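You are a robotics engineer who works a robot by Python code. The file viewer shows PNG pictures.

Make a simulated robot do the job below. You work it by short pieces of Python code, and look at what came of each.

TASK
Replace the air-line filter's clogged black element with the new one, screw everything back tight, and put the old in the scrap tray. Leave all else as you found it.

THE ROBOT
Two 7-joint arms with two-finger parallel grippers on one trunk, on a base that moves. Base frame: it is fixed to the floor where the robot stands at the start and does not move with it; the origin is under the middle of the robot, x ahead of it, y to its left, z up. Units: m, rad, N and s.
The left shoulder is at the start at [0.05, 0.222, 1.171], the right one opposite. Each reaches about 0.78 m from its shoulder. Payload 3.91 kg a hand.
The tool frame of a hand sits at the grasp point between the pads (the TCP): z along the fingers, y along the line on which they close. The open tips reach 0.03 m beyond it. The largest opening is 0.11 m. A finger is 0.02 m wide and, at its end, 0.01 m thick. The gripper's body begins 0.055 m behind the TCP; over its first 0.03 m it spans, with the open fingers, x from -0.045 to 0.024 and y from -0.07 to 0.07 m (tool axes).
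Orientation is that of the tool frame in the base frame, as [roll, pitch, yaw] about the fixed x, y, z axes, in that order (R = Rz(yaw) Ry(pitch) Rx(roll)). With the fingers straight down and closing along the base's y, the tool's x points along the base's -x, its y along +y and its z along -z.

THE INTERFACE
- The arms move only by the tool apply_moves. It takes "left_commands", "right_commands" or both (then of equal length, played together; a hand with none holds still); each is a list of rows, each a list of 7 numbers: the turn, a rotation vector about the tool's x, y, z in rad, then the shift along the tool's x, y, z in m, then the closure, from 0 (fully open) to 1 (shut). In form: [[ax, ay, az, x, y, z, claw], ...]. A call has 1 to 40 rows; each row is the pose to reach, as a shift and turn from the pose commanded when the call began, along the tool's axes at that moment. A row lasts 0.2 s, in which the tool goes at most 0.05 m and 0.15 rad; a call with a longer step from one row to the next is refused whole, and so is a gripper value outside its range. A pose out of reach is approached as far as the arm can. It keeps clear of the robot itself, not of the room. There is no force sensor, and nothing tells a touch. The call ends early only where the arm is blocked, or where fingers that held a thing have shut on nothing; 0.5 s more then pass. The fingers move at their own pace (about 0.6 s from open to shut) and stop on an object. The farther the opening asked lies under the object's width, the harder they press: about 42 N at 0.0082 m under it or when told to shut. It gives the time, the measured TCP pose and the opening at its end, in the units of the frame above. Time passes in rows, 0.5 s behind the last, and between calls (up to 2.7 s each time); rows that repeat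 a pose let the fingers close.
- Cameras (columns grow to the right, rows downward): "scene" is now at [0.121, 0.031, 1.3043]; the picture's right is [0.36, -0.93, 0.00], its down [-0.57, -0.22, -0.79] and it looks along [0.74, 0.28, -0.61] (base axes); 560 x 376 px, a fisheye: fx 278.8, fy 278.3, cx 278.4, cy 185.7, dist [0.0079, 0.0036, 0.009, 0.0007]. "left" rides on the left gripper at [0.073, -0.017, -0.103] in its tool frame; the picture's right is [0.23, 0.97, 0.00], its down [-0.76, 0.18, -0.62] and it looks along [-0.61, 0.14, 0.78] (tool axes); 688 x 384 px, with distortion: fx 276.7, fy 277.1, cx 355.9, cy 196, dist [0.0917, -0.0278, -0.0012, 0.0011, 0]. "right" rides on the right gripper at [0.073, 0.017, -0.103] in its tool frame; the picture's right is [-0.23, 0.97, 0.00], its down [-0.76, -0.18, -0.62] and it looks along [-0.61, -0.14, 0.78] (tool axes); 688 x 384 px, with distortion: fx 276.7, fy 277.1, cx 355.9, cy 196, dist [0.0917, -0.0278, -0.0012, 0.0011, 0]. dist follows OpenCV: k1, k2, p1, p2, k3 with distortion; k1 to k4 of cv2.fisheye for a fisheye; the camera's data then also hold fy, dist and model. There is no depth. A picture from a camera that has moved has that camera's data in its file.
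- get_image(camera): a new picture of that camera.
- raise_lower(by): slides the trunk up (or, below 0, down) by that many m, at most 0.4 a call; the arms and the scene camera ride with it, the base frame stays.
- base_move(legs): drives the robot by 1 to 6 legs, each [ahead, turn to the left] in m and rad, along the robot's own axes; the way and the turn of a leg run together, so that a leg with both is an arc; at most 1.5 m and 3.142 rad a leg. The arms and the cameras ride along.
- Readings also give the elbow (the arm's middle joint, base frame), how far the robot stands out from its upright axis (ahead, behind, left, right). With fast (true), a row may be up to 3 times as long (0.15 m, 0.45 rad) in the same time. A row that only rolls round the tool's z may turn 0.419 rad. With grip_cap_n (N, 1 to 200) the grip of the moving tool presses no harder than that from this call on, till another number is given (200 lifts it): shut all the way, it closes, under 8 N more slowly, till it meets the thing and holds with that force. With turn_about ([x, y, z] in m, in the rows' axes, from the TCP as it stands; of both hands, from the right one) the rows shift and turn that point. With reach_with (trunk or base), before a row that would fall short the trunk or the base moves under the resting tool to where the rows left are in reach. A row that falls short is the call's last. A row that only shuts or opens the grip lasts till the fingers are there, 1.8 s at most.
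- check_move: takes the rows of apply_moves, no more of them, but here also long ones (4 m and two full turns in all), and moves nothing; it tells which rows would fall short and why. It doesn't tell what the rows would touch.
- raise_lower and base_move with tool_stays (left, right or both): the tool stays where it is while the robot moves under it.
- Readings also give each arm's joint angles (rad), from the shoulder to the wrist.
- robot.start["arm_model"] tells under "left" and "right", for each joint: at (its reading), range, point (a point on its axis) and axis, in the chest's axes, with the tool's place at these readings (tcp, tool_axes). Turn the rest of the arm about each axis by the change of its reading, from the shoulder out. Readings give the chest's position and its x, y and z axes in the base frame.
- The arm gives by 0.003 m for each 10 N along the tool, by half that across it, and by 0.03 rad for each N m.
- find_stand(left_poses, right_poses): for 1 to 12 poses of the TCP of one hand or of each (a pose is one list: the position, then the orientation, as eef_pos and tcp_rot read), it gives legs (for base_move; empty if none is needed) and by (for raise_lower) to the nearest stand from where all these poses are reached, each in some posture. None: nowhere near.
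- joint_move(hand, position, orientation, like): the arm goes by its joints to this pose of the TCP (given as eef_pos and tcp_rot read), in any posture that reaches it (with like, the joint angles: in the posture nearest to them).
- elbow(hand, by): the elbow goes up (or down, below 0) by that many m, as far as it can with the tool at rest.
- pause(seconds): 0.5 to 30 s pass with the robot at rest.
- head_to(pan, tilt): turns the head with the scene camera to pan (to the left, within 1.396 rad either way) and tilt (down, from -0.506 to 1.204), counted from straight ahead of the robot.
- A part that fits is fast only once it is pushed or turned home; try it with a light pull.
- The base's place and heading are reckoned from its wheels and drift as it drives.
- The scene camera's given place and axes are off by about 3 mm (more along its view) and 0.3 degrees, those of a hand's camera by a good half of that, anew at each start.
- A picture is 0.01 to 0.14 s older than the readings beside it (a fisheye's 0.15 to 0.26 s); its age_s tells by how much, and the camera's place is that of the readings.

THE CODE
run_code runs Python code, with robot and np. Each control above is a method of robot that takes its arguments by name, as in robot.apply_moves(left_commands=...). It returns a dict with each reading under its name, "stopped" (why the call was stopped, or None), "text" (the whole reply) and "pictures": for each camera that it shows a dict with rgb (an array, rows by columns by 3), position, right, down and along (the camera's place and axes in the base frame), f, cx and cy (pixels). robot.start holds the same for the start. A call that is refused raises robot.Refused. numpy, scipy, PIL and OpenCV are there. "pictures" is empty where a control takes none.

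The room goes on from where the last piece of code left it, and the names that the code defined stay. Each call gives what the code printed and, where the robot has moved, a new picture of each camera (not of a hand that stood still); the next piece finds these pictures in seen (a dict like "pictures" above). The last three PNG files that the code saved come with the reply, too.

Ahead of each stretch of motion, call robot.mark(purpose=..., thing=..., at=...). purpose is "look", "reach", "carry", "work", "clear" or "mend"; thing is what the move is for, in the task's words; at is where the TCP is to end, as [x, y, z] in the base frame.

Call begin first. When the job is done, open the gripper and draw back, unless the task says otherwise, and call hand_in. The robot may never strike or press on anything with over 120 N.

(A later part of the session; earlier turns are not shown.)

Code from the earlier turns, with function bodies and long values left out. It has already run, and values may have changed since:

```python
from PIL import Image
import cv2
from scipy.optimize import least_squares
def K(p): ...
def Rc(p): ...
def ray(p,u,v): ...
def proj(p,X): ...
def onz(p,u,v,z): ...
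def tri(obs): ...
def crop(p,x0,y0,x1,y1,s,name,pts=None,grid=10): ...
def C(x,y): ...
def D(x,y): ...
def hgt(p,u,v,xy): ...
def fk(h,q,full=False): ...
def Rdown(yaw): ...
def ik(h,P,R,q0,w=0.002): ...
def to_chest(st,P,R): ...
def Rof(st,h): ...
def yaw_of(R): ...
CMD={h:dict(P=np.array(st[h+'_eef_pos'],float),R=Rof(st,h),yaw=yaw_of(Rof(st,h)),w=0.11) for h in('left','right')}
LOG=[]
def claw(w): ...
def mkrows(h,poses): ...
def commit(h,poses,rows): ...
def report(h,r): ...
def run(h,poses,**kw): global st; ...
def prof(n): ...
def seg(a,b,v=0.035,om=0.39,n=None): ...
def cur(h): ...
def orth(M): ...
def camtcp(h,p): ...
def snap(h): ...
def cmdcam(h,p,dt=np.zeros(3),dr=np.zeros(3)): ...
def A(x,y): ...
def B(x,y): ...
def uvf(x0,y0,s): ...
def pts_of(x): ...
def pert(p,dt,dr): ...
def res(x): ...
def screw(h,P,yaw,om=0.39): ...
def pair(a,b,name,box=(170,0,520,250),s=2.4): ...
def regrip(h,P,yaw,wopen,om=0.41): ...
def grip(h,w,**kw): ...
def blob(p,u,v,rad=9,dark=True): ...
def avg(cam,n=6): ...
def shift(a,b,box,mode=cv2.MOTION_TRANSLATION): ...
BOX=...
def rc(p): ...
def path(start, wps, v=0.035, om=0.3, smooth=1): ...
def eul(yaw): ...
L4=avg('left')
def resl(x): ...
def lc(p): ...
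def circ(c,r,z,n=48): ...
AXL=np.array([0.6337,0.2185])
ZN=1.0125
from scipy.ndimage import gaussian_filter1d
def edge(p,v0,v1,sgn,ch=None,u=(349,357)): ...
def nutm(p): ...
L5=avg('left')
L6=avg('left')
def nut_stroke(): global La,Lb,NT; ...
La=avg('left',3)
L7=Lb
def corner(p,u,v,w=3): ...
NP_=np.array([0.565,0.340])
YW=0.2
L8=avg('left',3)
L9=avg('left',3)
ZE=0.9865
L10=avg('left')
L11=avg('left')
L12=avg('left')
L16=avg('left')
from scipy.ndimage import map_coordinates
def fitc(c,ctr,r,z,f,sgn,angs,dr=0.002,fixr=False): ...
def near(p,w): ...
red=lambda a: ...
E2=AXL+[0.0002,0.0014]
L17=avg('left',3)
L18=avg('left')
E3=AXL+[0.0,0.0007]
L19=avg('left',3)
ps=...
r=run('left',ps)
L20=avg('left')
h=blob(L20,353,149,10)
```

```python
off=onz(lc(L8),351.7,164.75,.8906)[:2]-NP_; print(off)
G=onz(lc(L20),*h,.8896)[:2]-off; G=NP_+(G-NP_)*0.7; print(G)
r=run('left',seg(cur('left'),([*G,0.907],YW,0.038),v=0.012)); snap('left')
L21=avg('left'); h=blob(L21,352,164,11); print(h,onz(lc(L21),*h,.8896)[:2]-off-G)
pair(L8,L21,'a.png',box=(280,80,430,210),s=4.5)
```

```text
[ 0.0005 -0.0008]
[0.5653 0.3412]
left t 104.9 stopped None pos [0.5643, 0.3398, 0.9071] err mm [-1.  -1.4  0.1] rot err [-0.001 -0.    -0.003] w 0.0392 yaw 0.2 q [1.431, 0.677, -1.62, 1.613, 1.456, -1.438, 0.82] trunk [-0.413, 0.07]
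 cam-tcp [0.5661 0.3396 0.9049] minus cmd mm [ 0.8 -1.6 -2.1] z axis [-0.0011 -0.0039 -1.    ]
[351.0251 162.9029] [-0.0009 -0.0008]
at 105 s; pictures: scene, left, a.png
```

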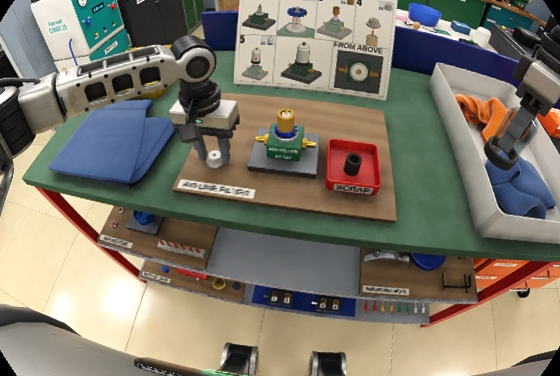

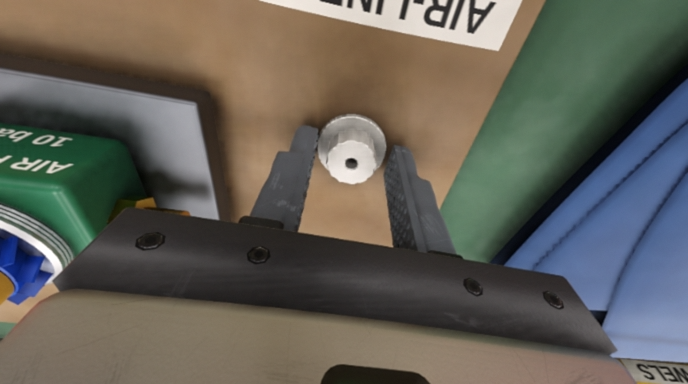

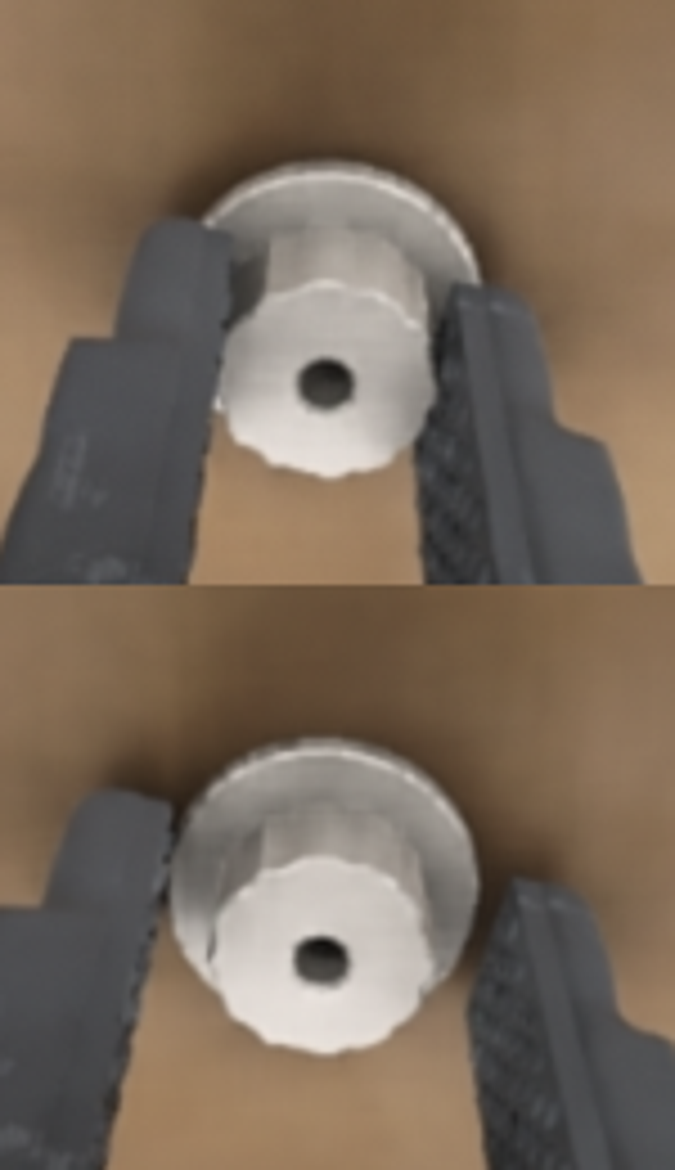

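```python
G2=G+[-0.0007,-0.0004]
run('left',[(np.array([*G2,0.9068]),YW,0.034),(np.array([*G2,0.9068]),YW,0.0)],grip_cap_n=200)
L22=avg('left',3); print(blob(L22,352,164,11))
robot.mark(purpose='carry',thing='element nut',at=[*AXL,1.0155])
A2=AXL+[0,0.0006]
ps=path(cur('left'),[([*G2,1.0],YW+0.1,0),([*(G2+(A2-G2)*0.35),1.055],YW+0.7,0),([*A2,1.055],1.9,0,0.03),([*A2,1.032],2.14,0,0.012)],om=0.3)
r=run('left',ps,fast=True); snap('left')
L23=avg('left'); nutm(L23)
def nutoff(p):
    P=p['cmd'][0]; c=lc(p)
    b=fitc(c,P,.0228,.9335,red,-1,near(p,1.7)); hh=onz(c,*blob(p,352,164,11),P[2]-.0174)[:2]
    print('  boss-cmd',((b[0]-P[:2])*1000).round(2),b[1:],'hole-cmd',((hh-P[:2])*1000).round(2),'boss-hole',((b[0]-hh)*1000).round(2)); return b[0]-hh
for p in (L5,L6,La,L7,L23): nutoff(p)
pair(L6,L23,'a.png',box=(280,50,430,210),s=4.2); crop(avg('scene'),240,60,330,185,8,'b.png')
```

```text
left t 105.9 stopped None pos [0.5642, 0.3404, 0.9053] err mm [-0.4 -0.4 -1.5] rot err [-0.    -0.002 -0.003] w 0.0245 yaw 0.2 q [1.431, 0.679, -1.62, 1.618, 1.456, -1.438, 0.826] trunk [-0.413, 0.07]
[351.8449 165.2135]
left t 108.8 stopped None pos [0.6344, 0.219, 1.0304] err mm [ 0.7 -0.1 -1.6] rot err [ 0.002 -0.001 -0.002] w 0.0245 yaw 2.14 q [1.681, 0.244, -1.569, 1.295, 1.663, -1.628, 2.869] trunk [-0.413, 0.07]
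 cam-tcp [0.634  0.2179 1.0305] minus cmd mm [ 0.3 -1.2 -1.5] z axis [ 0.0051 -0.0003 -1.    ]
  boss 80.14 blue 95.13 flange 116.04 hole [351.43 165.49]
  boss-cmd [-0.37  1.  ] (np.float64(0.02327), 0.09) hole-cmd [-0.19  0.94] boss-hole [-0.19  0.05]
  boss-cmd [-0.37  1.77] (np.float64(0.02359), 0.09) hole-cmd [0.67 0.9 ] boss-hole [-1.03  0.87]
  boss-cmd [-0.27  0.63] (np.float64(0.02342), 0.07) hole-cmd [-0.04  0.89] boss-hole [-0.23 -0.26]
  boss-cmd [-0.38  0.16] (np.float64(0.02304), 0.1) hole-cmd [-0.26 -0.52] boss-hole [-0.11  0.68]
  boss-cmd [0.06 0.69] (np.float64(0.02346), 0.1) hole-cmd [0.31 1.19] boss-hole [-0.25 -0.51]
at 109 s; pictures: scene, left, a.png, b.png
```

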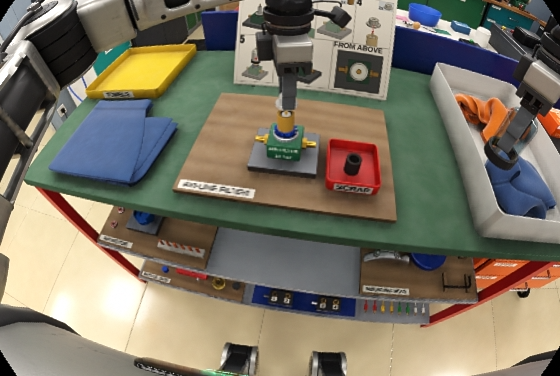

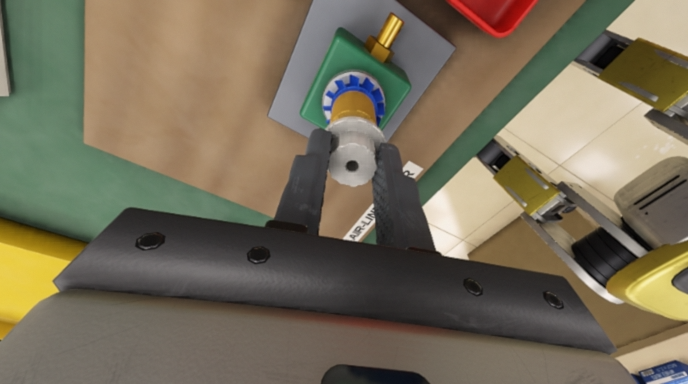

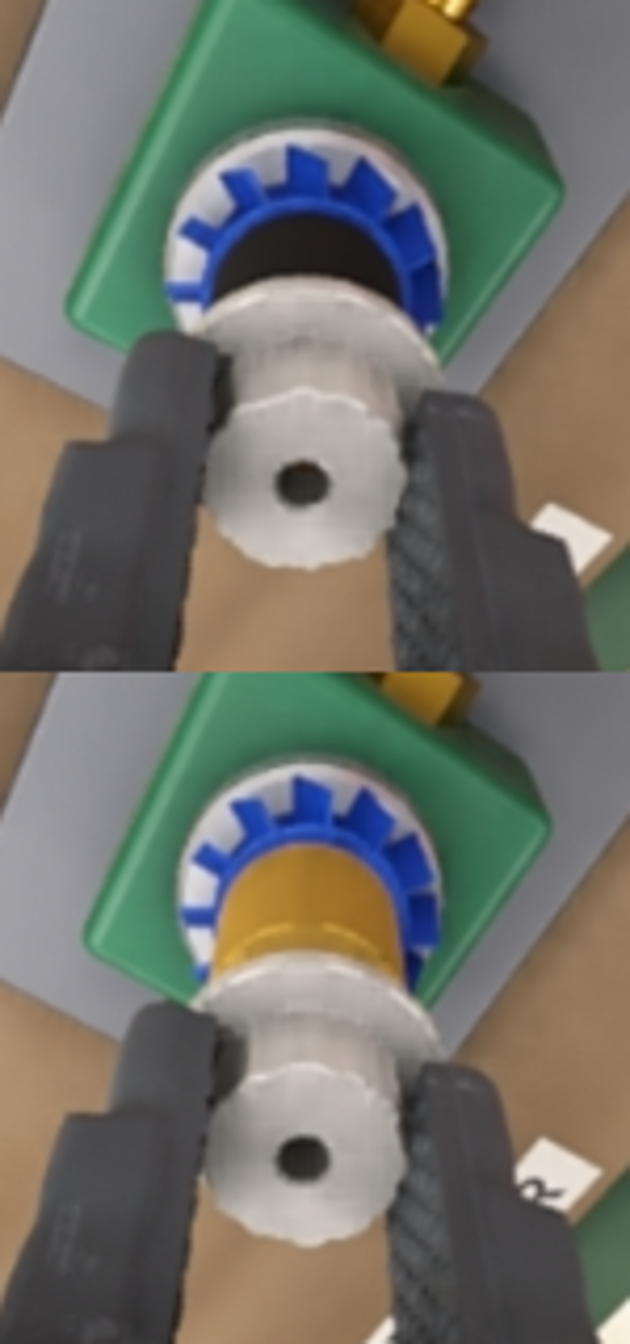

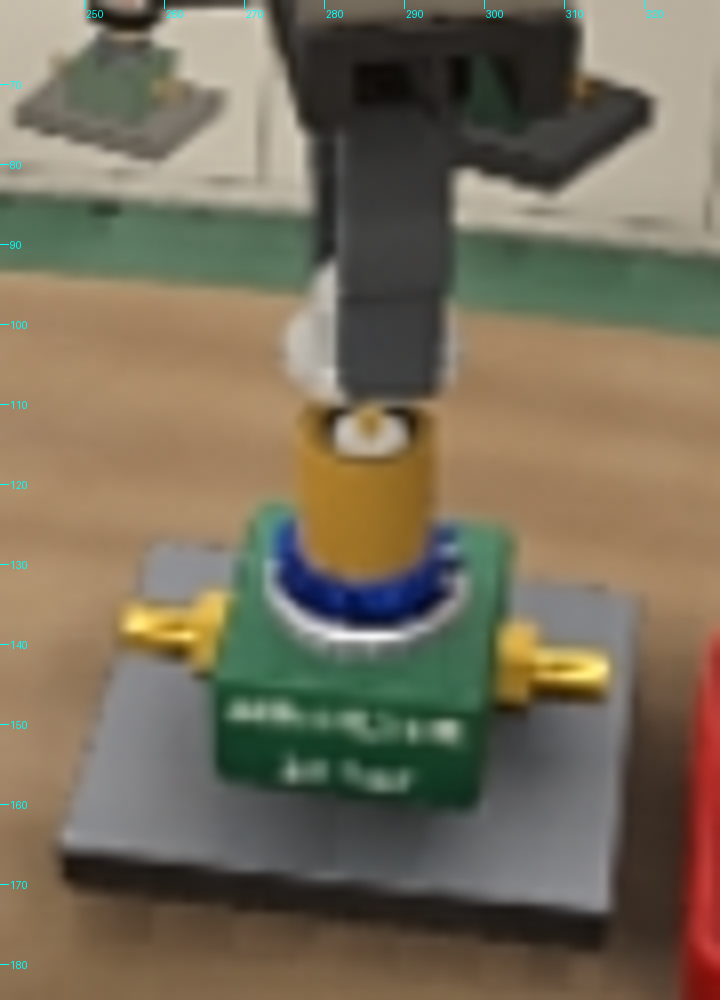

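```python
A3=A2+[0.0001,-0.0006]
robot.mark(purpose='work',thing='element nut',at=[*A3,1.0125])
r=run('left',[(np.array([*A3,z]),2.14,0) for z in (1.029,1.026,1.023,1.0195,1.016,1.0132)]); snap('left')
L24=avg('left'); nutm(L24); nutoff(L24)
pair(L6,L24,'a.png',box=(280,50,430,210),s=4.2); crop(avg('scene'),240,60,330,185,8,'b.png')
```

```text
left t 110.3 stopped None pos [0.6344, 0.2164, 1.0149] err mm [ 0.6 -2.1  1.7] rot err [ 0.002 -0.001 -0.004] w 0.0245 yaw 2.14 q [1.651, 0.246, -1.578, 1.302, 1.641, -1.604, 2.871] trunk [-0.413, 0.07]
 cam-tcp [0.6332 0.218  1.0168] minus cmd mm [-0.6 -0.5  3.6] z axis [ 0.0028  0.0033 -1.    ]
  boss 79.63 blue 100.67 flange 116.04 hole [351.48 165.48]
  boss-cmd [0.46 0.34] (np.float64(0.02317), 0.09) hole-cmd [0.29 1.17] boss-hole [ 0.16 -0.82]
at 110 s; pictures: scene, left, a.png, b.png
```

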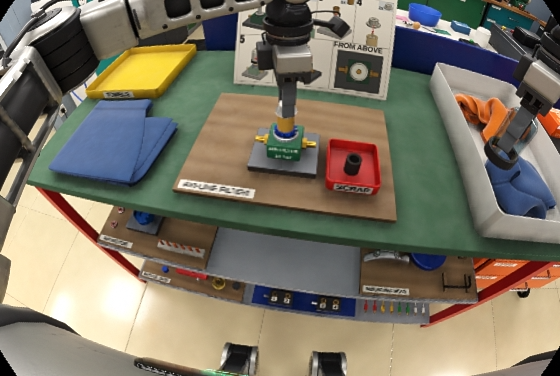

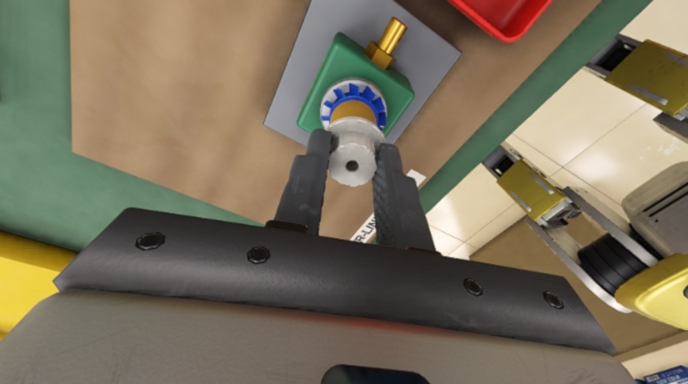

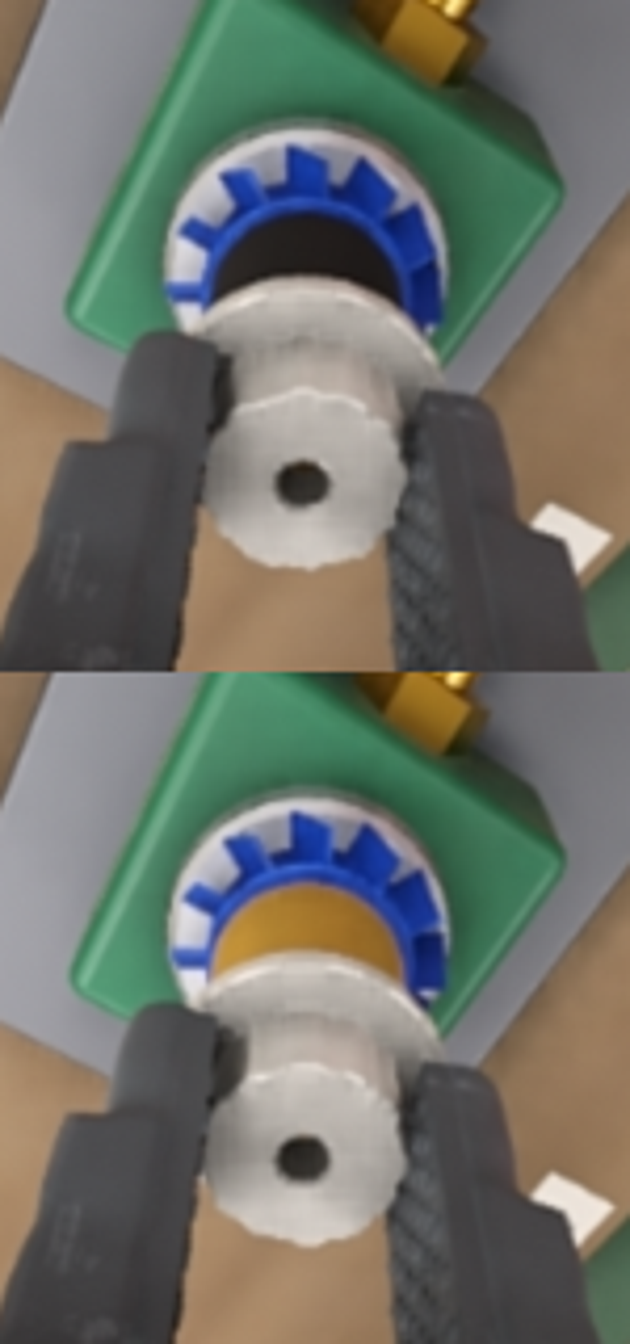

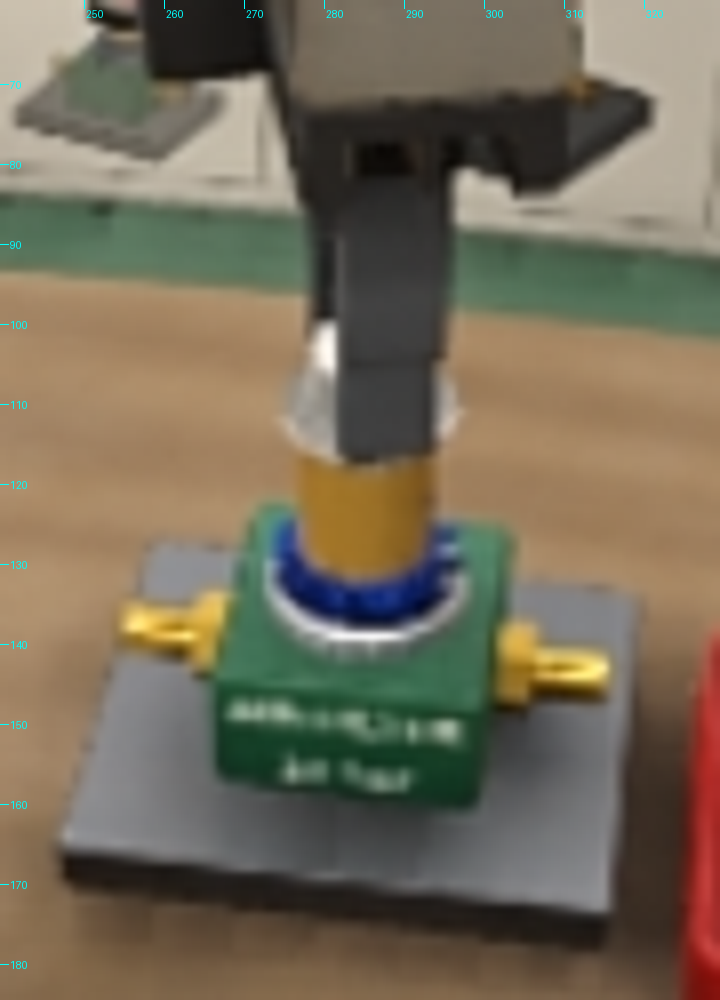

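```python
S9=avg('scene')
def basechk(ref):
    S=avg('scene',4); print('  base',{k:shift(ref,S,BOX[k])[0] for k in('plate nl','plate nr','port l','port r','label')}); return S
def gap(p): return round(edge(p,108,120,1,2)-edge(p,73,84,1,0),2)
print([gap(p) for p in (L5,L6,La,L24)])
r=screw('left',[*A3,1.012],-3.62,om=0.415); snap('left'); NIN=5.76
L25=avg('left'); nutm(L25); print(gap(L25)); basechk(S9)
pair(La,L25,'a.png',box=(280,50,430,210),s=4.2)
```

```text
[np.float64(34.89), np.float64(35.21), np.float64(36.19), np.float64(36.33)]
left t 113.7 stopped None pos [0.6347, 0.2188, 1.0135] err mm [0.9 0.3 1.5] rot err [ 0.003 -0.003  0.005] w 0.0245 yaw -3.62 q [1.623, 0.244, -1.525, 1.297, 1.602, -1.641, -2.883] trunk [-0.413, 0.07]
 cam-tcp [0.6349 0.2192 1.0147] minus cmd mm [1.1 0.7 2.7] z axis [ 0.0044  0.0042 -1.    ]
  boss 79.88 blue 101.23 flange 116.05 hole [351.56 165.44]
36.09
  base {'plate nl': array([-0.04, -1.2 ], dtype=float32), 'plate nr': array([ 0.17, -1.28], dtype=float32), 'port l': array([-0.03, -1.52], dtype=float32), 'port r': array([ 0.13, -1.34], dtype=float32), 'label': array([-0.49, -1.21], dtype=float32)}
at 114 s; pictures: scene, left, a.png
```

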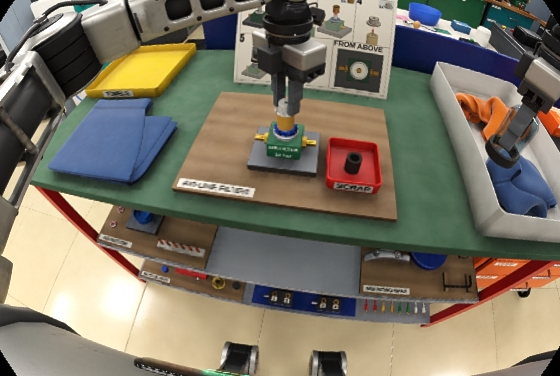

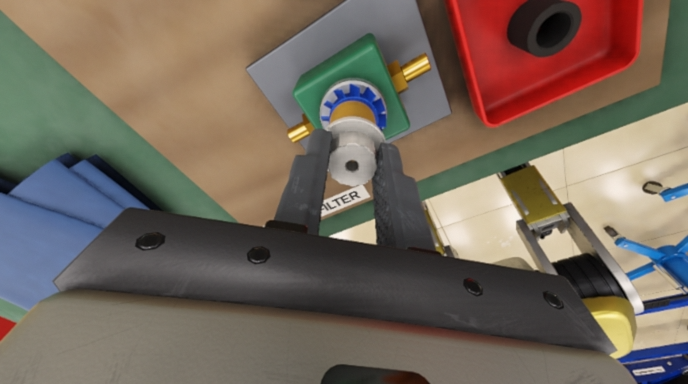

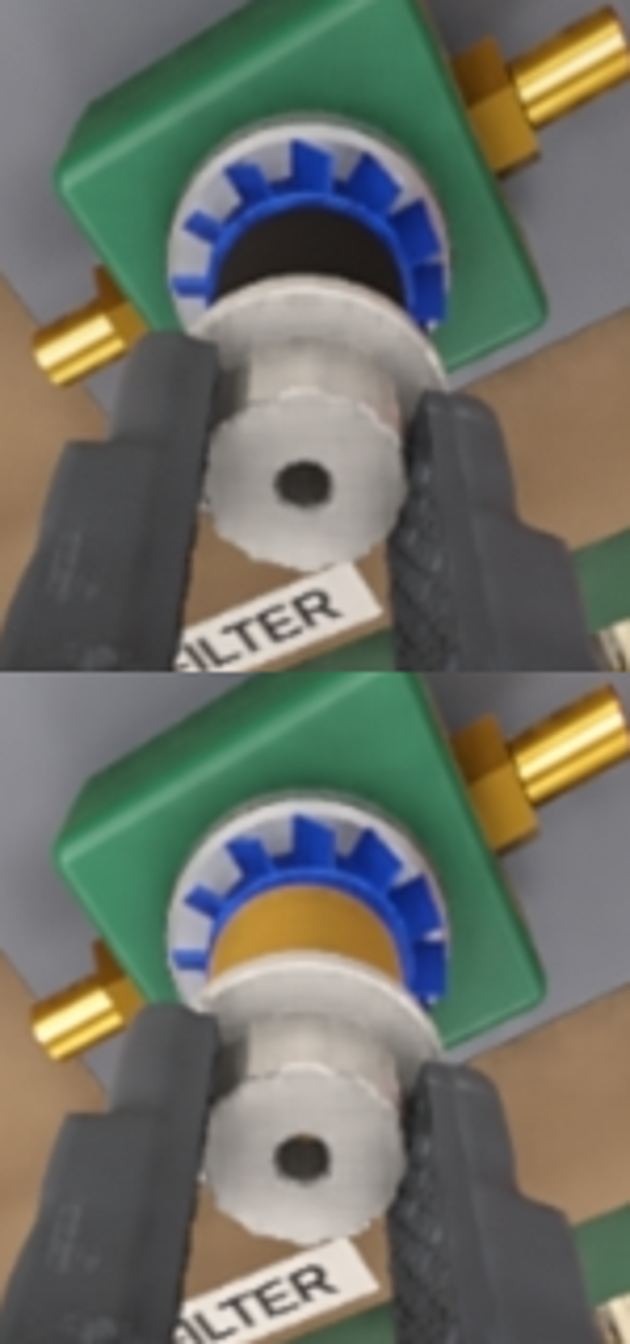

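```python
def nut_regrip(yaw=2.14):
    z=ZN+max(0,0.003-NIN/(2*np.pi)*0.001)
    robot.mark(purpose='work',thing='element nut',at=[*A3,ZN])
    run('left',[(np.array([*A3,z+0.0005]),CMD['left']['yaw'],0.038)])
    b=(np.array([*A3,z]),yaw,0.038)
    run('left',seg(cur('left'),b,om=0.415)+[(b[0],b[1],0.0)]); return z
for k in range(2):
    z=nut_regrip(); Lc=avg('left',3); print(gap(Lc),blob(Lc,352,164,11))
    ye=-3.62 if k==0 else -3.1
    r=screw('left',[*A3,z-0.0025],ye,om=0.415); snap('left'); NIN+=2.14-ye
    Ld=avg('left',3); print(NIN,gap(Ld),blob(Ld,352,164,11)); basechk(S9)
pair(Lc,Ld,'a.png',box=(280,50,430,210),s=4.2)
```

```text
left t 114.5 stopped None pos [0.634, 0.2171, 1.0136] err mm [ 0.2 -1.4 -1.5] rot err [ 0.004  0.001 -0.001] w 0.0376 yaw -3.62 q [1.623, 0.244, -1.524, 1.3, 1.602, -1.642, -2.882] trunk [-0.413, 0.07]
left t 118.4 stopped None pos [0.6344, 0.2178, 1.0143] err mm [ 0.6 -0.7 -0.3] rot err [-0.001  0.001  0.005] w 0.0245 yaw 2.14 q [1.646, 0.248, -1.573, 1.304, 1.635, -1.606, 2.878] trunk [-0.413, 0.07]
36.11 [351.6568 164.3348]
left t 121.8 stopped None pos [0.6333, 0.2186, 1.0133] err mm [-0.5  0.1  1.2] rot err [ 0.001  0.001 -0.002] w 0.0245 yaw -3.62 q [1.593, 0.244, -1.501, 1.299, 1.571, -1.651, -2.887] trunk [-0.413, 0.07]
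 cam-tcp [0.6346 0.218  1.0139] minus cmd mm [ 0.8 -0.5  1.8] z axis [ 0.0041  0.0011 -1.    ]
11.52 35.52 [351.7259 164.5559]
  base {'plate nl': array([0.22, 0.69], dtype=float32), 'plate nr': array([0.03, 0.73], dtype=float32), 'port l': array([0.4 , 0.83], dtype=float32), 'port r': array([0.01, 0.66], dtype=float32), 'label': array([0.4 , 0.64], dtype=float32)}
left t 122.6 stopped None pos [0.6341, 0.2179, 1.014] err mm [ 0.3 -0.6 -0.2] rot err [0.001 0.001 0.   ] w 0.0378 yaw -3.62 q [1.593, 0.244, -1.499, 1.3, 1.573, -1.653, -2.883] trunk [-0.413, 0.07]
left t 126.5 stopped None pos [0.6345, 0.218, 1.0135] err mm [ 0.7 -0.5 -0.2] rot err [0.003 0.003 0.004] w 0.0248 yaw 2.14 q [1.656, 0.243, -1.593, 1.295, 1.651, -1.595, 2.873] trunk [-0.413, 0.07]
35.81 [351.2775 164.9792]
left t 129.9 stopped None pos [0.6347, 0.2195, 1.014] err mm [0.9 1.  2.8] rot err [-0.002  0.003 -0.005] w 0.0248 yaw -3.1 q [1.611, 0.244, -1.531, 1.295, 1.599, -1.63, -2.375] trunk [-0.413, 0.07]
 cam-tcp [0.6345 0.2196 1.014 ] minus cmd mm [0.7 1.1 2.8] z axis [ 0.0005  0.0002 -1.    ]
16.759999999999998 35.38 [351.9054 165.0694]
  base {'plate nl': array([0.23, 0.79], dtype=float32), 'plate nr': array([-0.05,  0.82], dtype=float32), 'port l': array([0.28, 0.96], dtype=float32), 'port r': array([0.03, 0.8 ], dtype=float32), 'label': array([0.46, 0.78], dtype=float32)}
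at 130 s; pictures: scene, left, a.png
```

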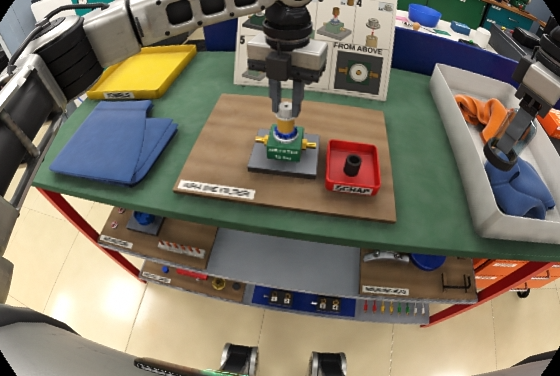

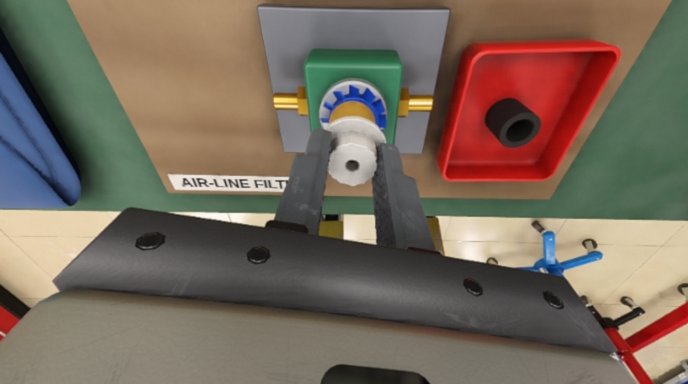

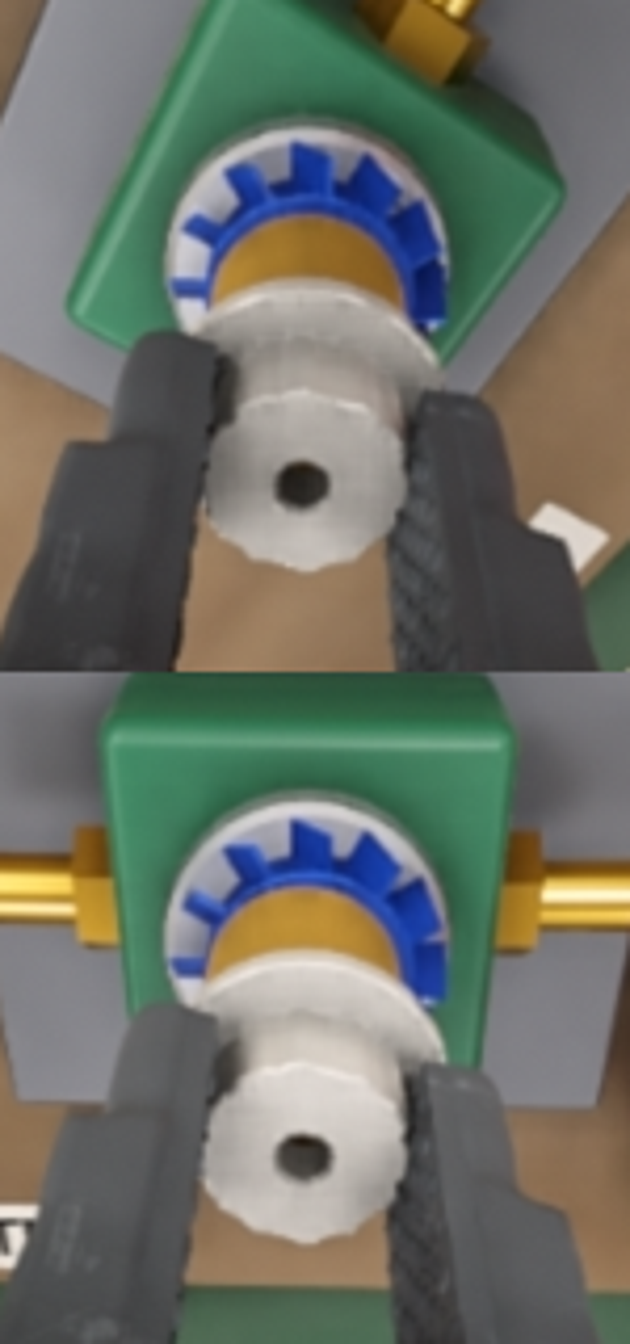

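```python
def baserot(ref):
    S=avg('scene',3)
    try:
        d={k:shift(ref,S,BOX[k])[0] for k in('plate nl','plate nr')}; return round(float(d['plate nr'][1]-d['plate nl'][1]),2)
    except Exception as e: return 9.
z=nut_regrip(1.09); Lc=avg('left',3); print(gap(Lc)); Sref=avg('scene'); PICS=[Lc]
for k in range(12):
    step=0.38 if k<4 else 0.2
    y=CMD['left']['yaw']
    r=run('left',[(np.array([*A3,z-0.004]),y-step/2,0),(np.array([*A3,z-0.004]),y-step,0)],fast=(k==0)); NIN+=step
    Ld=avg('left',2); PICS.append(Ld); br=baserot(Sref); ye=LOG[-1][4][2]
    print('   in',round(NIN,2),'gap',gap(Ld),'base',br,'yaw err',round(ye,3))
    if abs(br)>0.6 or ye>0.012 or r['stopped']: break
def sheet(ps,name,box=(305,70,400,195),s=3,n=5):
    x0,y0,x1,y1=box; t=[p['rgb'][y0:y1,x0:x1] for p in ps]; t+=[t[0]*0]*(-len(t)%n)
    a=np.vstack([np.hstack(t[i:i+n]) for i in range(0,len(t),n)]); Image.fromarray(a).resize((a.shape[1]*s,a.shape[0]*s),Image.BICUBIC).save(name)
sheet(PICS,'a.png'); print(r['text'])
```

```text
left t 130.6 stopped None pos [0.6339, 0.2176, 1.0137] err mm [ 0.1 -0.9  0.4] rot err [-0.004  0.004  0.002] w 0.0376 yaw -3.1 q [1.611, 0.246, -1.529, 1.297, 1.599, -1.634, -2.367] trunk [-0.413, 0.07]
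left t 133.9 stopped None pos [0.6343, 0.218, 1.0134] err mm [ 0.5 -0.5  0.6] rot err [0.004 0.004 0.002] w 0.0247 yaw 1.09 q [1.642, 0.243, -1.566, 1.295, 1.632, -1.614, 1.826] trunk [-0.413, 0.07]
35.2
left t 134.7 stopped None pos [0.6341, 0.2181, 1.0134] err mm [ 0.3 -0.4  4.6] rot err [ 0.002 -0.001  0.003] w 0.0247 yaw 0.71 q [1.642, 0.244, -1.571, 1.299, 1.634, -1.609, 1.449] trunk [-0.413, 0.07]
   in 17.14 gap 35.15 base -0.07 yaw err 0.003
left t 135.4 stopped None pos [0.634, 0.2183, 1.0133] err mm [ 0.2 -0.2  4.5] rot err [0.001 0.    0.007] w 0.0247 yaw 0.33 q [1.632, 0.244, -1.553, 1.299, 1.618, -1.62, 1.07] trunk [-0.413, 0.07]
   in 17.52 gap 34.96 base -0.03 yaw err 0.007
left t 136.2 stopped None pos [0.6339, 0.2185, 1.0132] err mm [0.1 0.  4.4] rot err [ 0.004 -0.001  0.003] w 0.0247 yaw -0.05 q [1.644, 0.248, -1.567, 1.302, 1.632, -1.611, 0.689] trunk [-0.413, 0.07]
   in 17.9 gap 34.95 base 0.03 yaw err 0.003
left t 136.9 stopped None pos [0.6337, 0.2178, 1.0128] err mm [-0.1 -0.7  4. ] rot err [ 0.002 -0.003  0.006] w 0.0247 yaw -0.43 q [1.632, 0.246, -1.55, 1.302, 1.616, -1.621, 0.311] trunk [-0.413, 0.07]
   in 18.28 gap 35.01 base 0.02 yaw err 0.006
left t 137.6 stopped None pos [0.6338, 0.2179, 1.0127] err mm [ 0.  -0.6  3.9] rot err [ 0.    -0.003  0.004] w 0.0247 yaw -0.63 q [1.625, 0.248, -1.539, 1.302, 1.607, -1.627, 0.112] trunk [-0.413, 0.07]
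   in 18.48 gap 34.97 base 0.02 yaw err 0.004
left t 138.3 stopped None pos [0.6339, 0.2179, 1.0127] err mm [ 0.1 -0.6  3.9] rot err [ 0.002 -0.003  0.003] w 0.0247 yaw -0.83 q [1.625, 0.248, -1.552, 1.302, 1.611, -1.616, -0.093] trunk [-0.413, 0.07]
   in 18.68 gap 34.95 base 0.05 yaw err 0.003
left t 139.1 stopped None pos [0.634, 0.218, 1.0127] err mm [ 0.2 -0.5  3.9] rot err [-0.    -0.003  0.008] w 0.0247 yaw -1.03 q [1.62, 0.248, -1.541, 1.302, 1.604, -1.621, -0.288] trunk [-0.413, 0.07]
   in 18.88 gap 34.9 base 0.01 yaw err 0.008
left t 139.8 stopped None pos [0.6341, 0.2181, 1.0127] err mm [ 0.3 -0.4  3.9] rot err [-0.    -0.002  0.015] w 0.0247 yaw -1.23 q [1.614, 0.248, -1.532, 1.302, 1.599, -1.627, -0.482] trunk [-0.413, 0.07]
   in 19.08 gap 34.91 base 0.03 yaw err 0.015
time: 139.8
left_eef_pos: [0.6341, 0.2181, 1.0127]
left_tcp_rot: [3.14, 0.001, 1.927]
left_grip_width: 0.0247
left_joint angles: [1.614, 0.248, -1.532, 1.302, 1.599, -1.627, -0.482]
left_elbow: [0.4056, 0.3981, 1.1828]
right_eef_pos: [0.6411, -0.1394, 1.0949]
right_tcp_rot: [3.136, 0.0, -2.172]
right_grip_width: 0.0523
right_joint angles: [1.719, 1.154, -1.367, 1.901, -1.395, 1.869, -3.007]
right_elbow: [0.4986, -0.3757, 1.1949]
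left joints allow a turn about the tool's z of: [2.443, -3.491]
trunk travel left (down, up): [-0.413, 0.07]
robot x, y, heading: [0.1693, 0.0262, 0.322]
stands out: [0.559, 0.293, 0.338, 0.552]
chest position: [0.1688, 0.0263, 1.1714]
chest axes: [[0.9488, 0.3158, 0.0007], [-0.3158, 0.9488, -0.0002], [-0.0007, 0.0, 1.0]]
head pan, tilt: [0.098, 0.92]
at 140 s; pictures: scene, left, a.png
```

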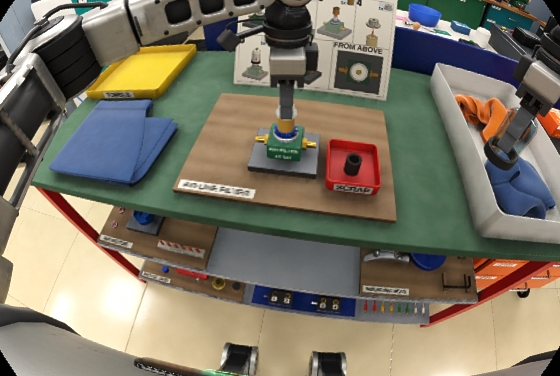

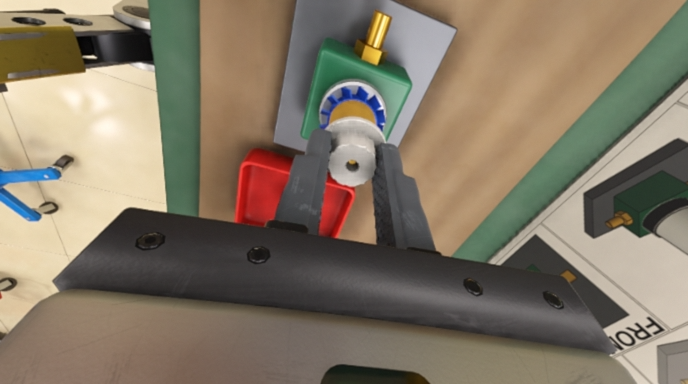

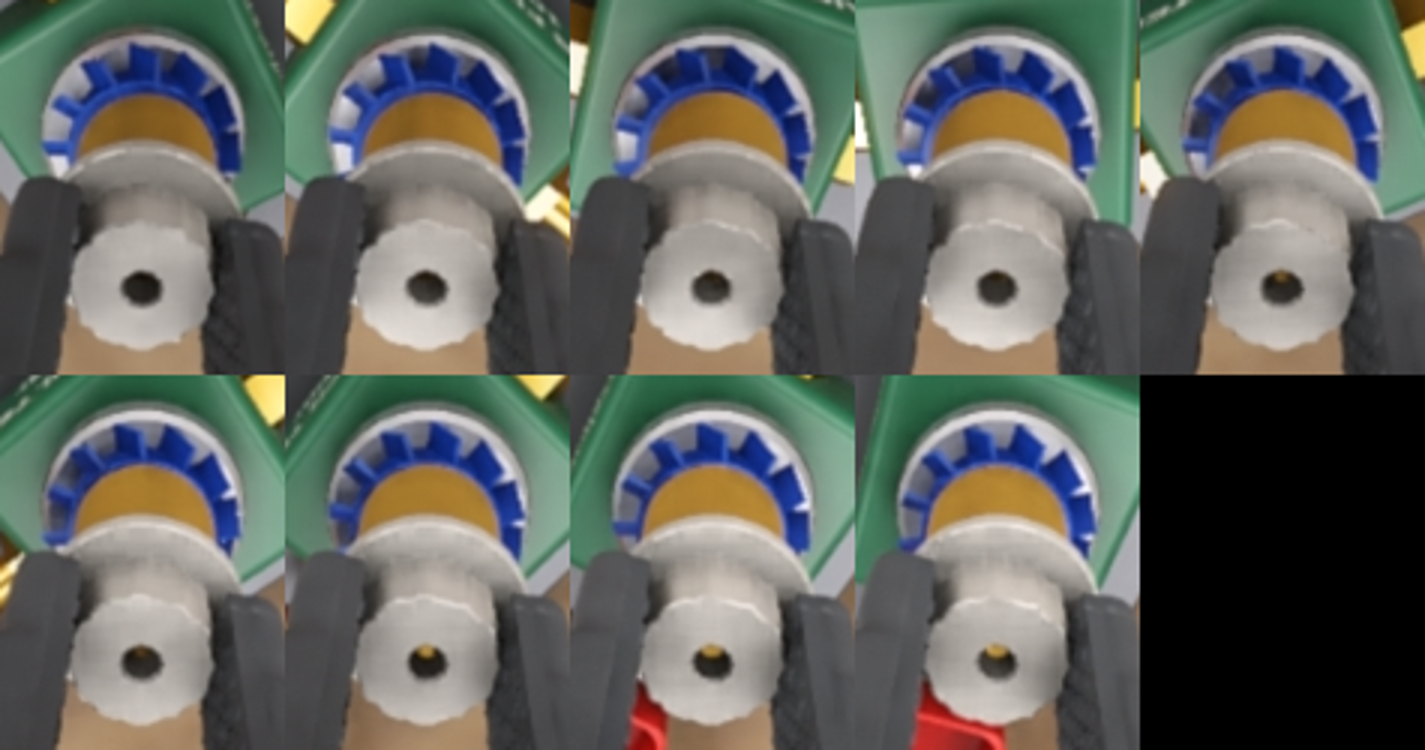

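```python
def lobe(p):
    c=lc(p);P=p['cmd'][0];z=P[2]-.0174;ctr=onz(c,351.7,164.7,z)[:2]; img=p['rgb'][...,2].astype(float)
    A_=np.linspace(-0.9,0.9,70);R_=[]
    for a in A_:
        aa=p['cmd'][1]+0.15+a;rr=np.linspace(.0105,.015,60);uv=proj(c,np.c_[ctr+rr[:,None]*[np.cos(aa),np.sin(aa)],np.full(60,z)])
        g=-gaussian_filter1d(map_coordinates(img,[uv[:,1],uv[:,0]],order=3),5,order=1,mode='nearest'); g=np.clip(g-0.4*g.max(),0,None);R_.append((g*rr).sum()/g.sum())
    M=np.c_[np.ones(70),np.cos(A_),np.sin(A_),np.cos(12*A_),np.sin(12*A_)];k=np.linalg.lstsq(M,np.array(R_),rcond=None)[0]
    return round(np.arctan2(k[4],k[3])/12,3),round(np.hypot(k[3],k[4])*1000,2)
print([lobe(p) for p in PICS])
y=CMD['left']['yaw']
r=run('left',[(np.array([*A3,z-0.004]),y-0.06,0),(np.array([*A3,z-0.004]),y-0.12,0)]); NIN+=0.12
Ld=avg('left',3); PICS.append(Ld); print(lobe(Ld),gap(Ld),baserot(Sref))
sheet(PICS[-3:],'a.png',s=5,n=3)
```

```text
[(np.float64(0.025), np.float64(0.25)), (np.float64(0.043), np.float64(0.19)), (np.float64(0.029), np.float64(0.17)), (np.float64(0.055), np.float64(0.19)), (np.float64(0.08), np.float64(0.16)), (np.float64(0.08), np.float64(0.18)), (np.float64(0.04), np.float64(0.14)), (np.float64(0.022), np.float64(0.17)), (np.float64(0.051), np.float64(0.19))]
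left t 140.5 stopped None pos [0.6341, 0.2181, 1.0127] err mm [ 0.3 -0.4  3.9] rot err [-0.002 -0.002  0.015] w 0.0247 yaw -1.35 q [1.611, 0.25, -1.527, 1.304, 1.593, -1.63, -0.599] trunk [-0.413, 0.07]
(np.float64(0.055), np.float64(0.18)) 34.93 0.01
at 140 s; pictures: scene, left, a.png
```

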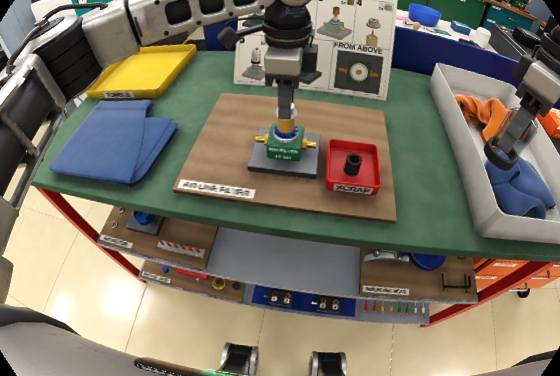

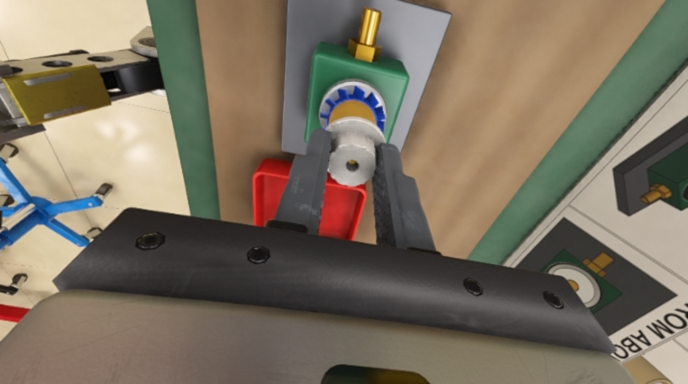

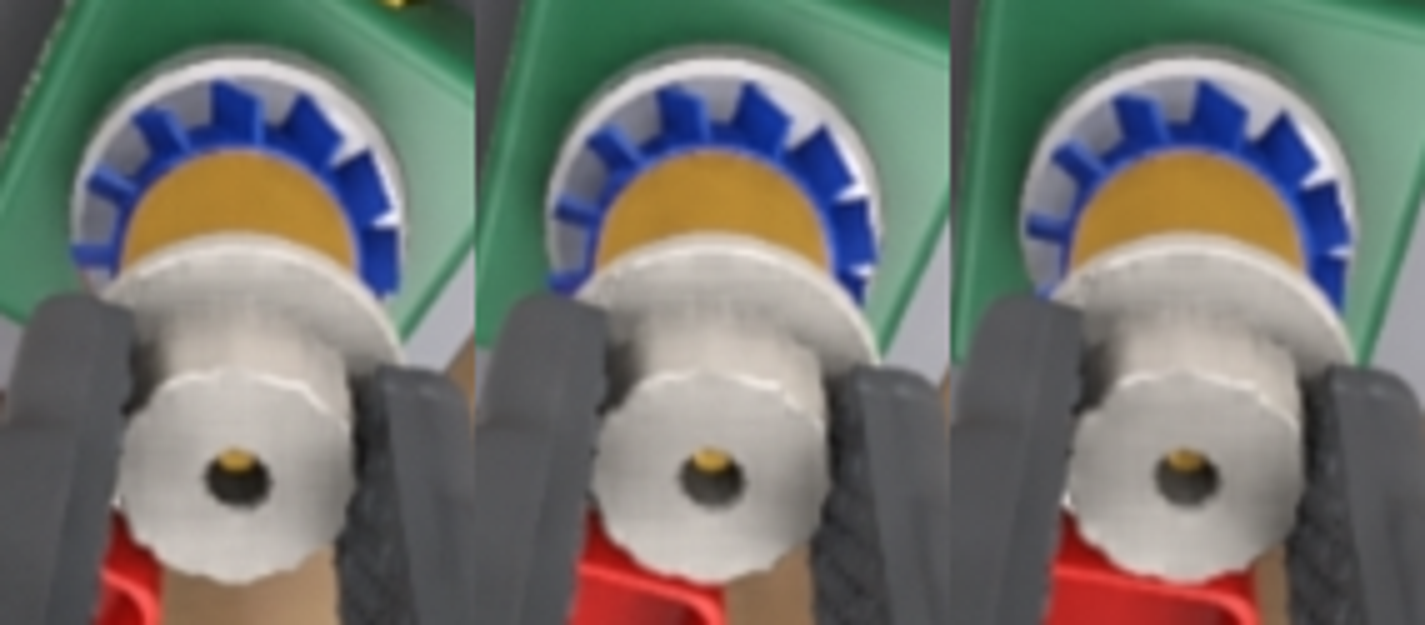

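```python
for k in range(4):
    y=CMD['left']['yaw']
    r=run('left',[(np.array([*A3,z-0.004]),y-0.075,0),(np.array([*A3,z-0.004]),y-0.15,0)]); NIN+=0.15
    Ld=avg('left',3); PICS.append(Ld); lb=lobe(Ld); br=baserot(Sref); ye=LOG[-1][4][2]; print('  in',round(NIN,2),lb,gap(Ld),br)
    if abs(br)>0.5 or ye>0.03 or abs(lb[0]-0.05)>0.08 or r['stopped']: break
sheet(PICS[-6:],'a.png',s=5,n=3)
```

```text
left t 141.3 stopped None pos [0.6342, 0.2175, 1.0125] err mm [ 0.4 -1.   3.7] rot err [-0.001 -0.003  0.013] w 0.0247 yaw -1.5 q [1.606, 0.25, -1.52, 1.304, 1.59, -1.632, -0.752] trunk [-0.413, 0.07]
  in 19.35 (np.float64(0.16), np.float64(0.3)) 35.2 0.0
at 141 s; pictures: scene, left, a.png
```

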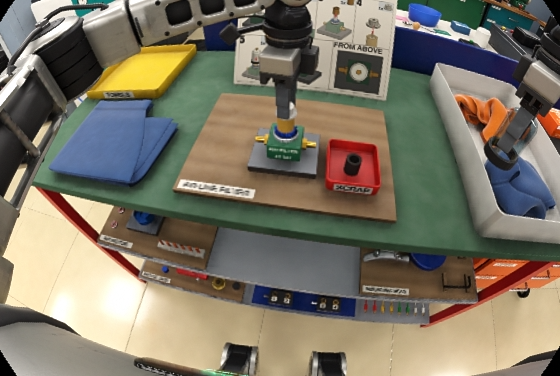

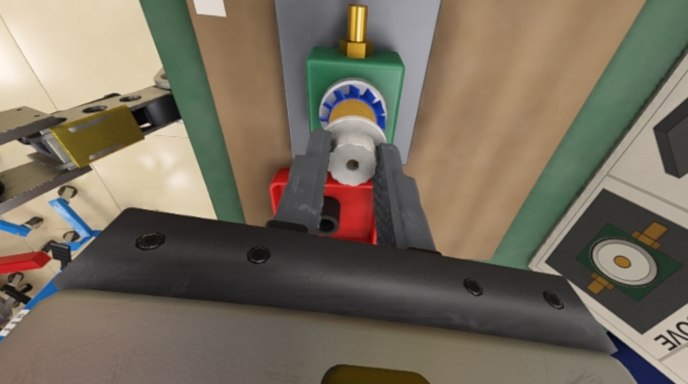

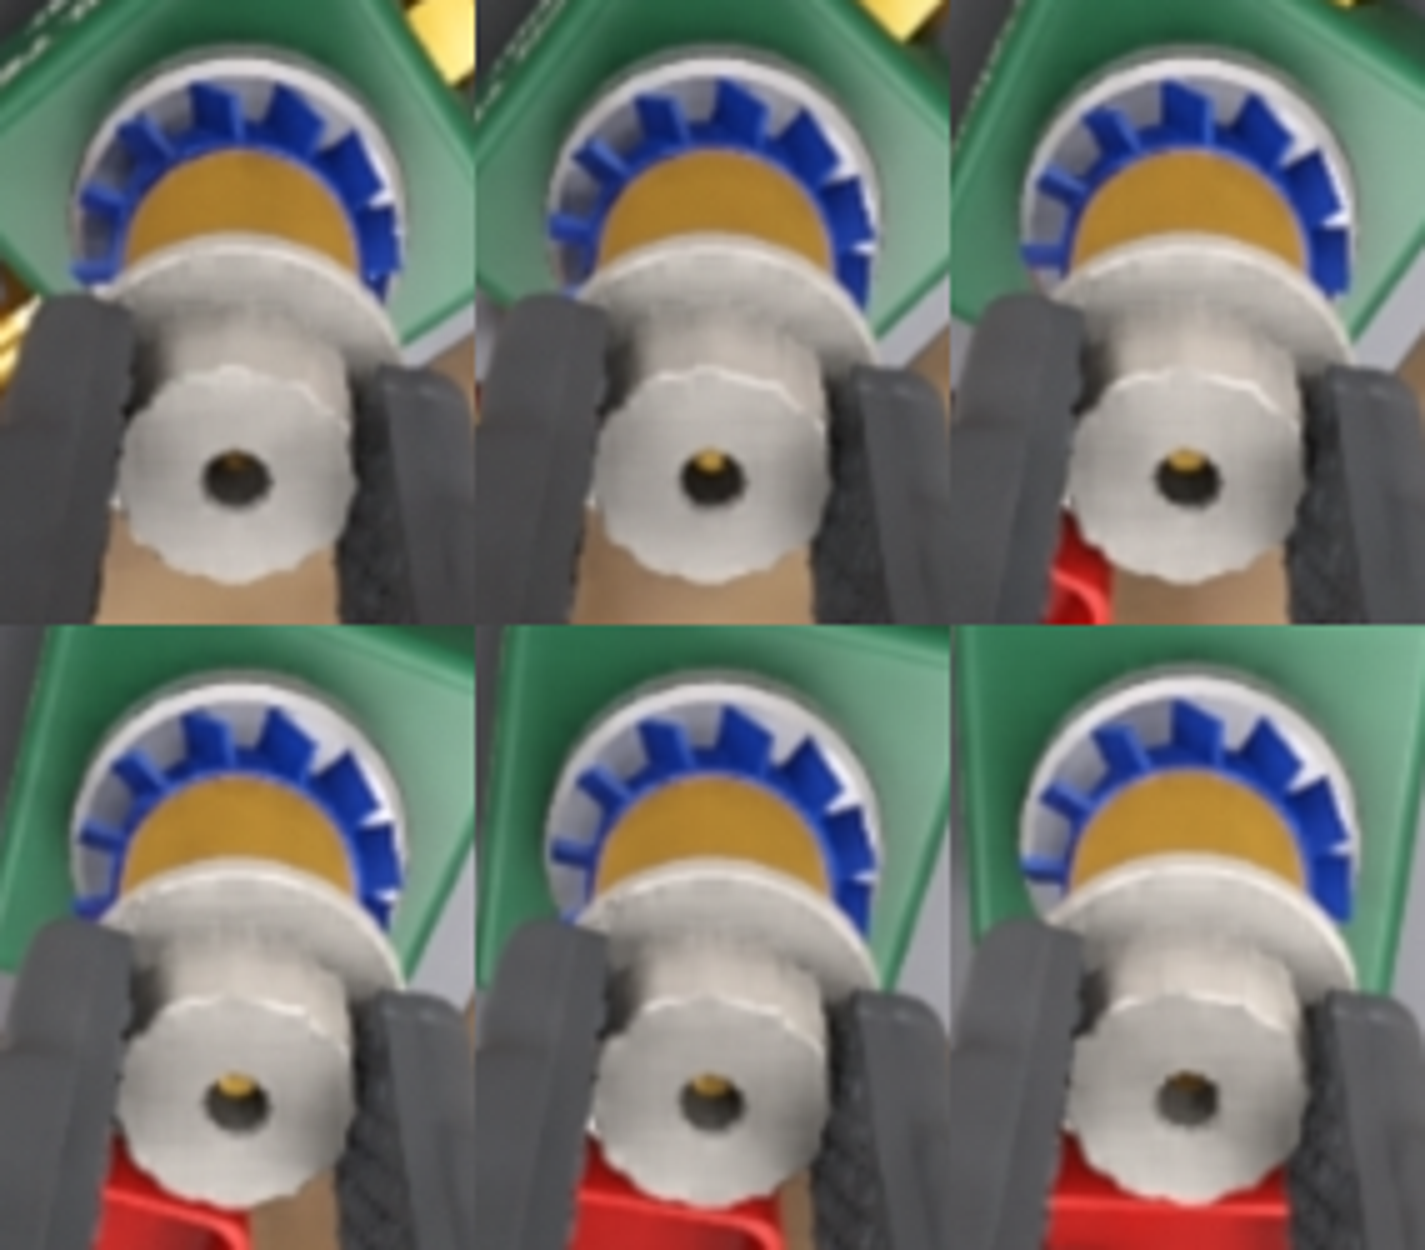

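```python
def polar(p,r0=.008,r1=.016):
    c=lc(p);P=p['cmd'][0];z=P[2]-.0174;ctr=onz(c,351.7,164.7,z)[:2]
    A_=p['cmd'][1]+0.23+np.linspace(-np.pi/2,3*np.pi/2,1257);rr=np.linspace(r0,r1,80)
    X=np.stack([ctr[0]+rr[:,None]*np.cos(A_),ctr[1]+rr[:,None]*np.sin(A_),np.full((80,1257),z)],-1).reshape(-1,3);uv=proj(c,X).reshape(80,1257,2).astype(np.float32)
    return cv2.remap(p['rgb'],uv[...,0],uv[...,1],cv2.INTER_CUBIC)
a=np.vstack([polar(p) for p in PICS]); a[::80,::50]=(0,255,255); Image.fromarray(a).save('a.png')
sheet(PICS[-4:],'b.png',box=(322,125,382,190),s=9,n=2)
```

```text
at 141 s; pictures: a.png, b.png
```

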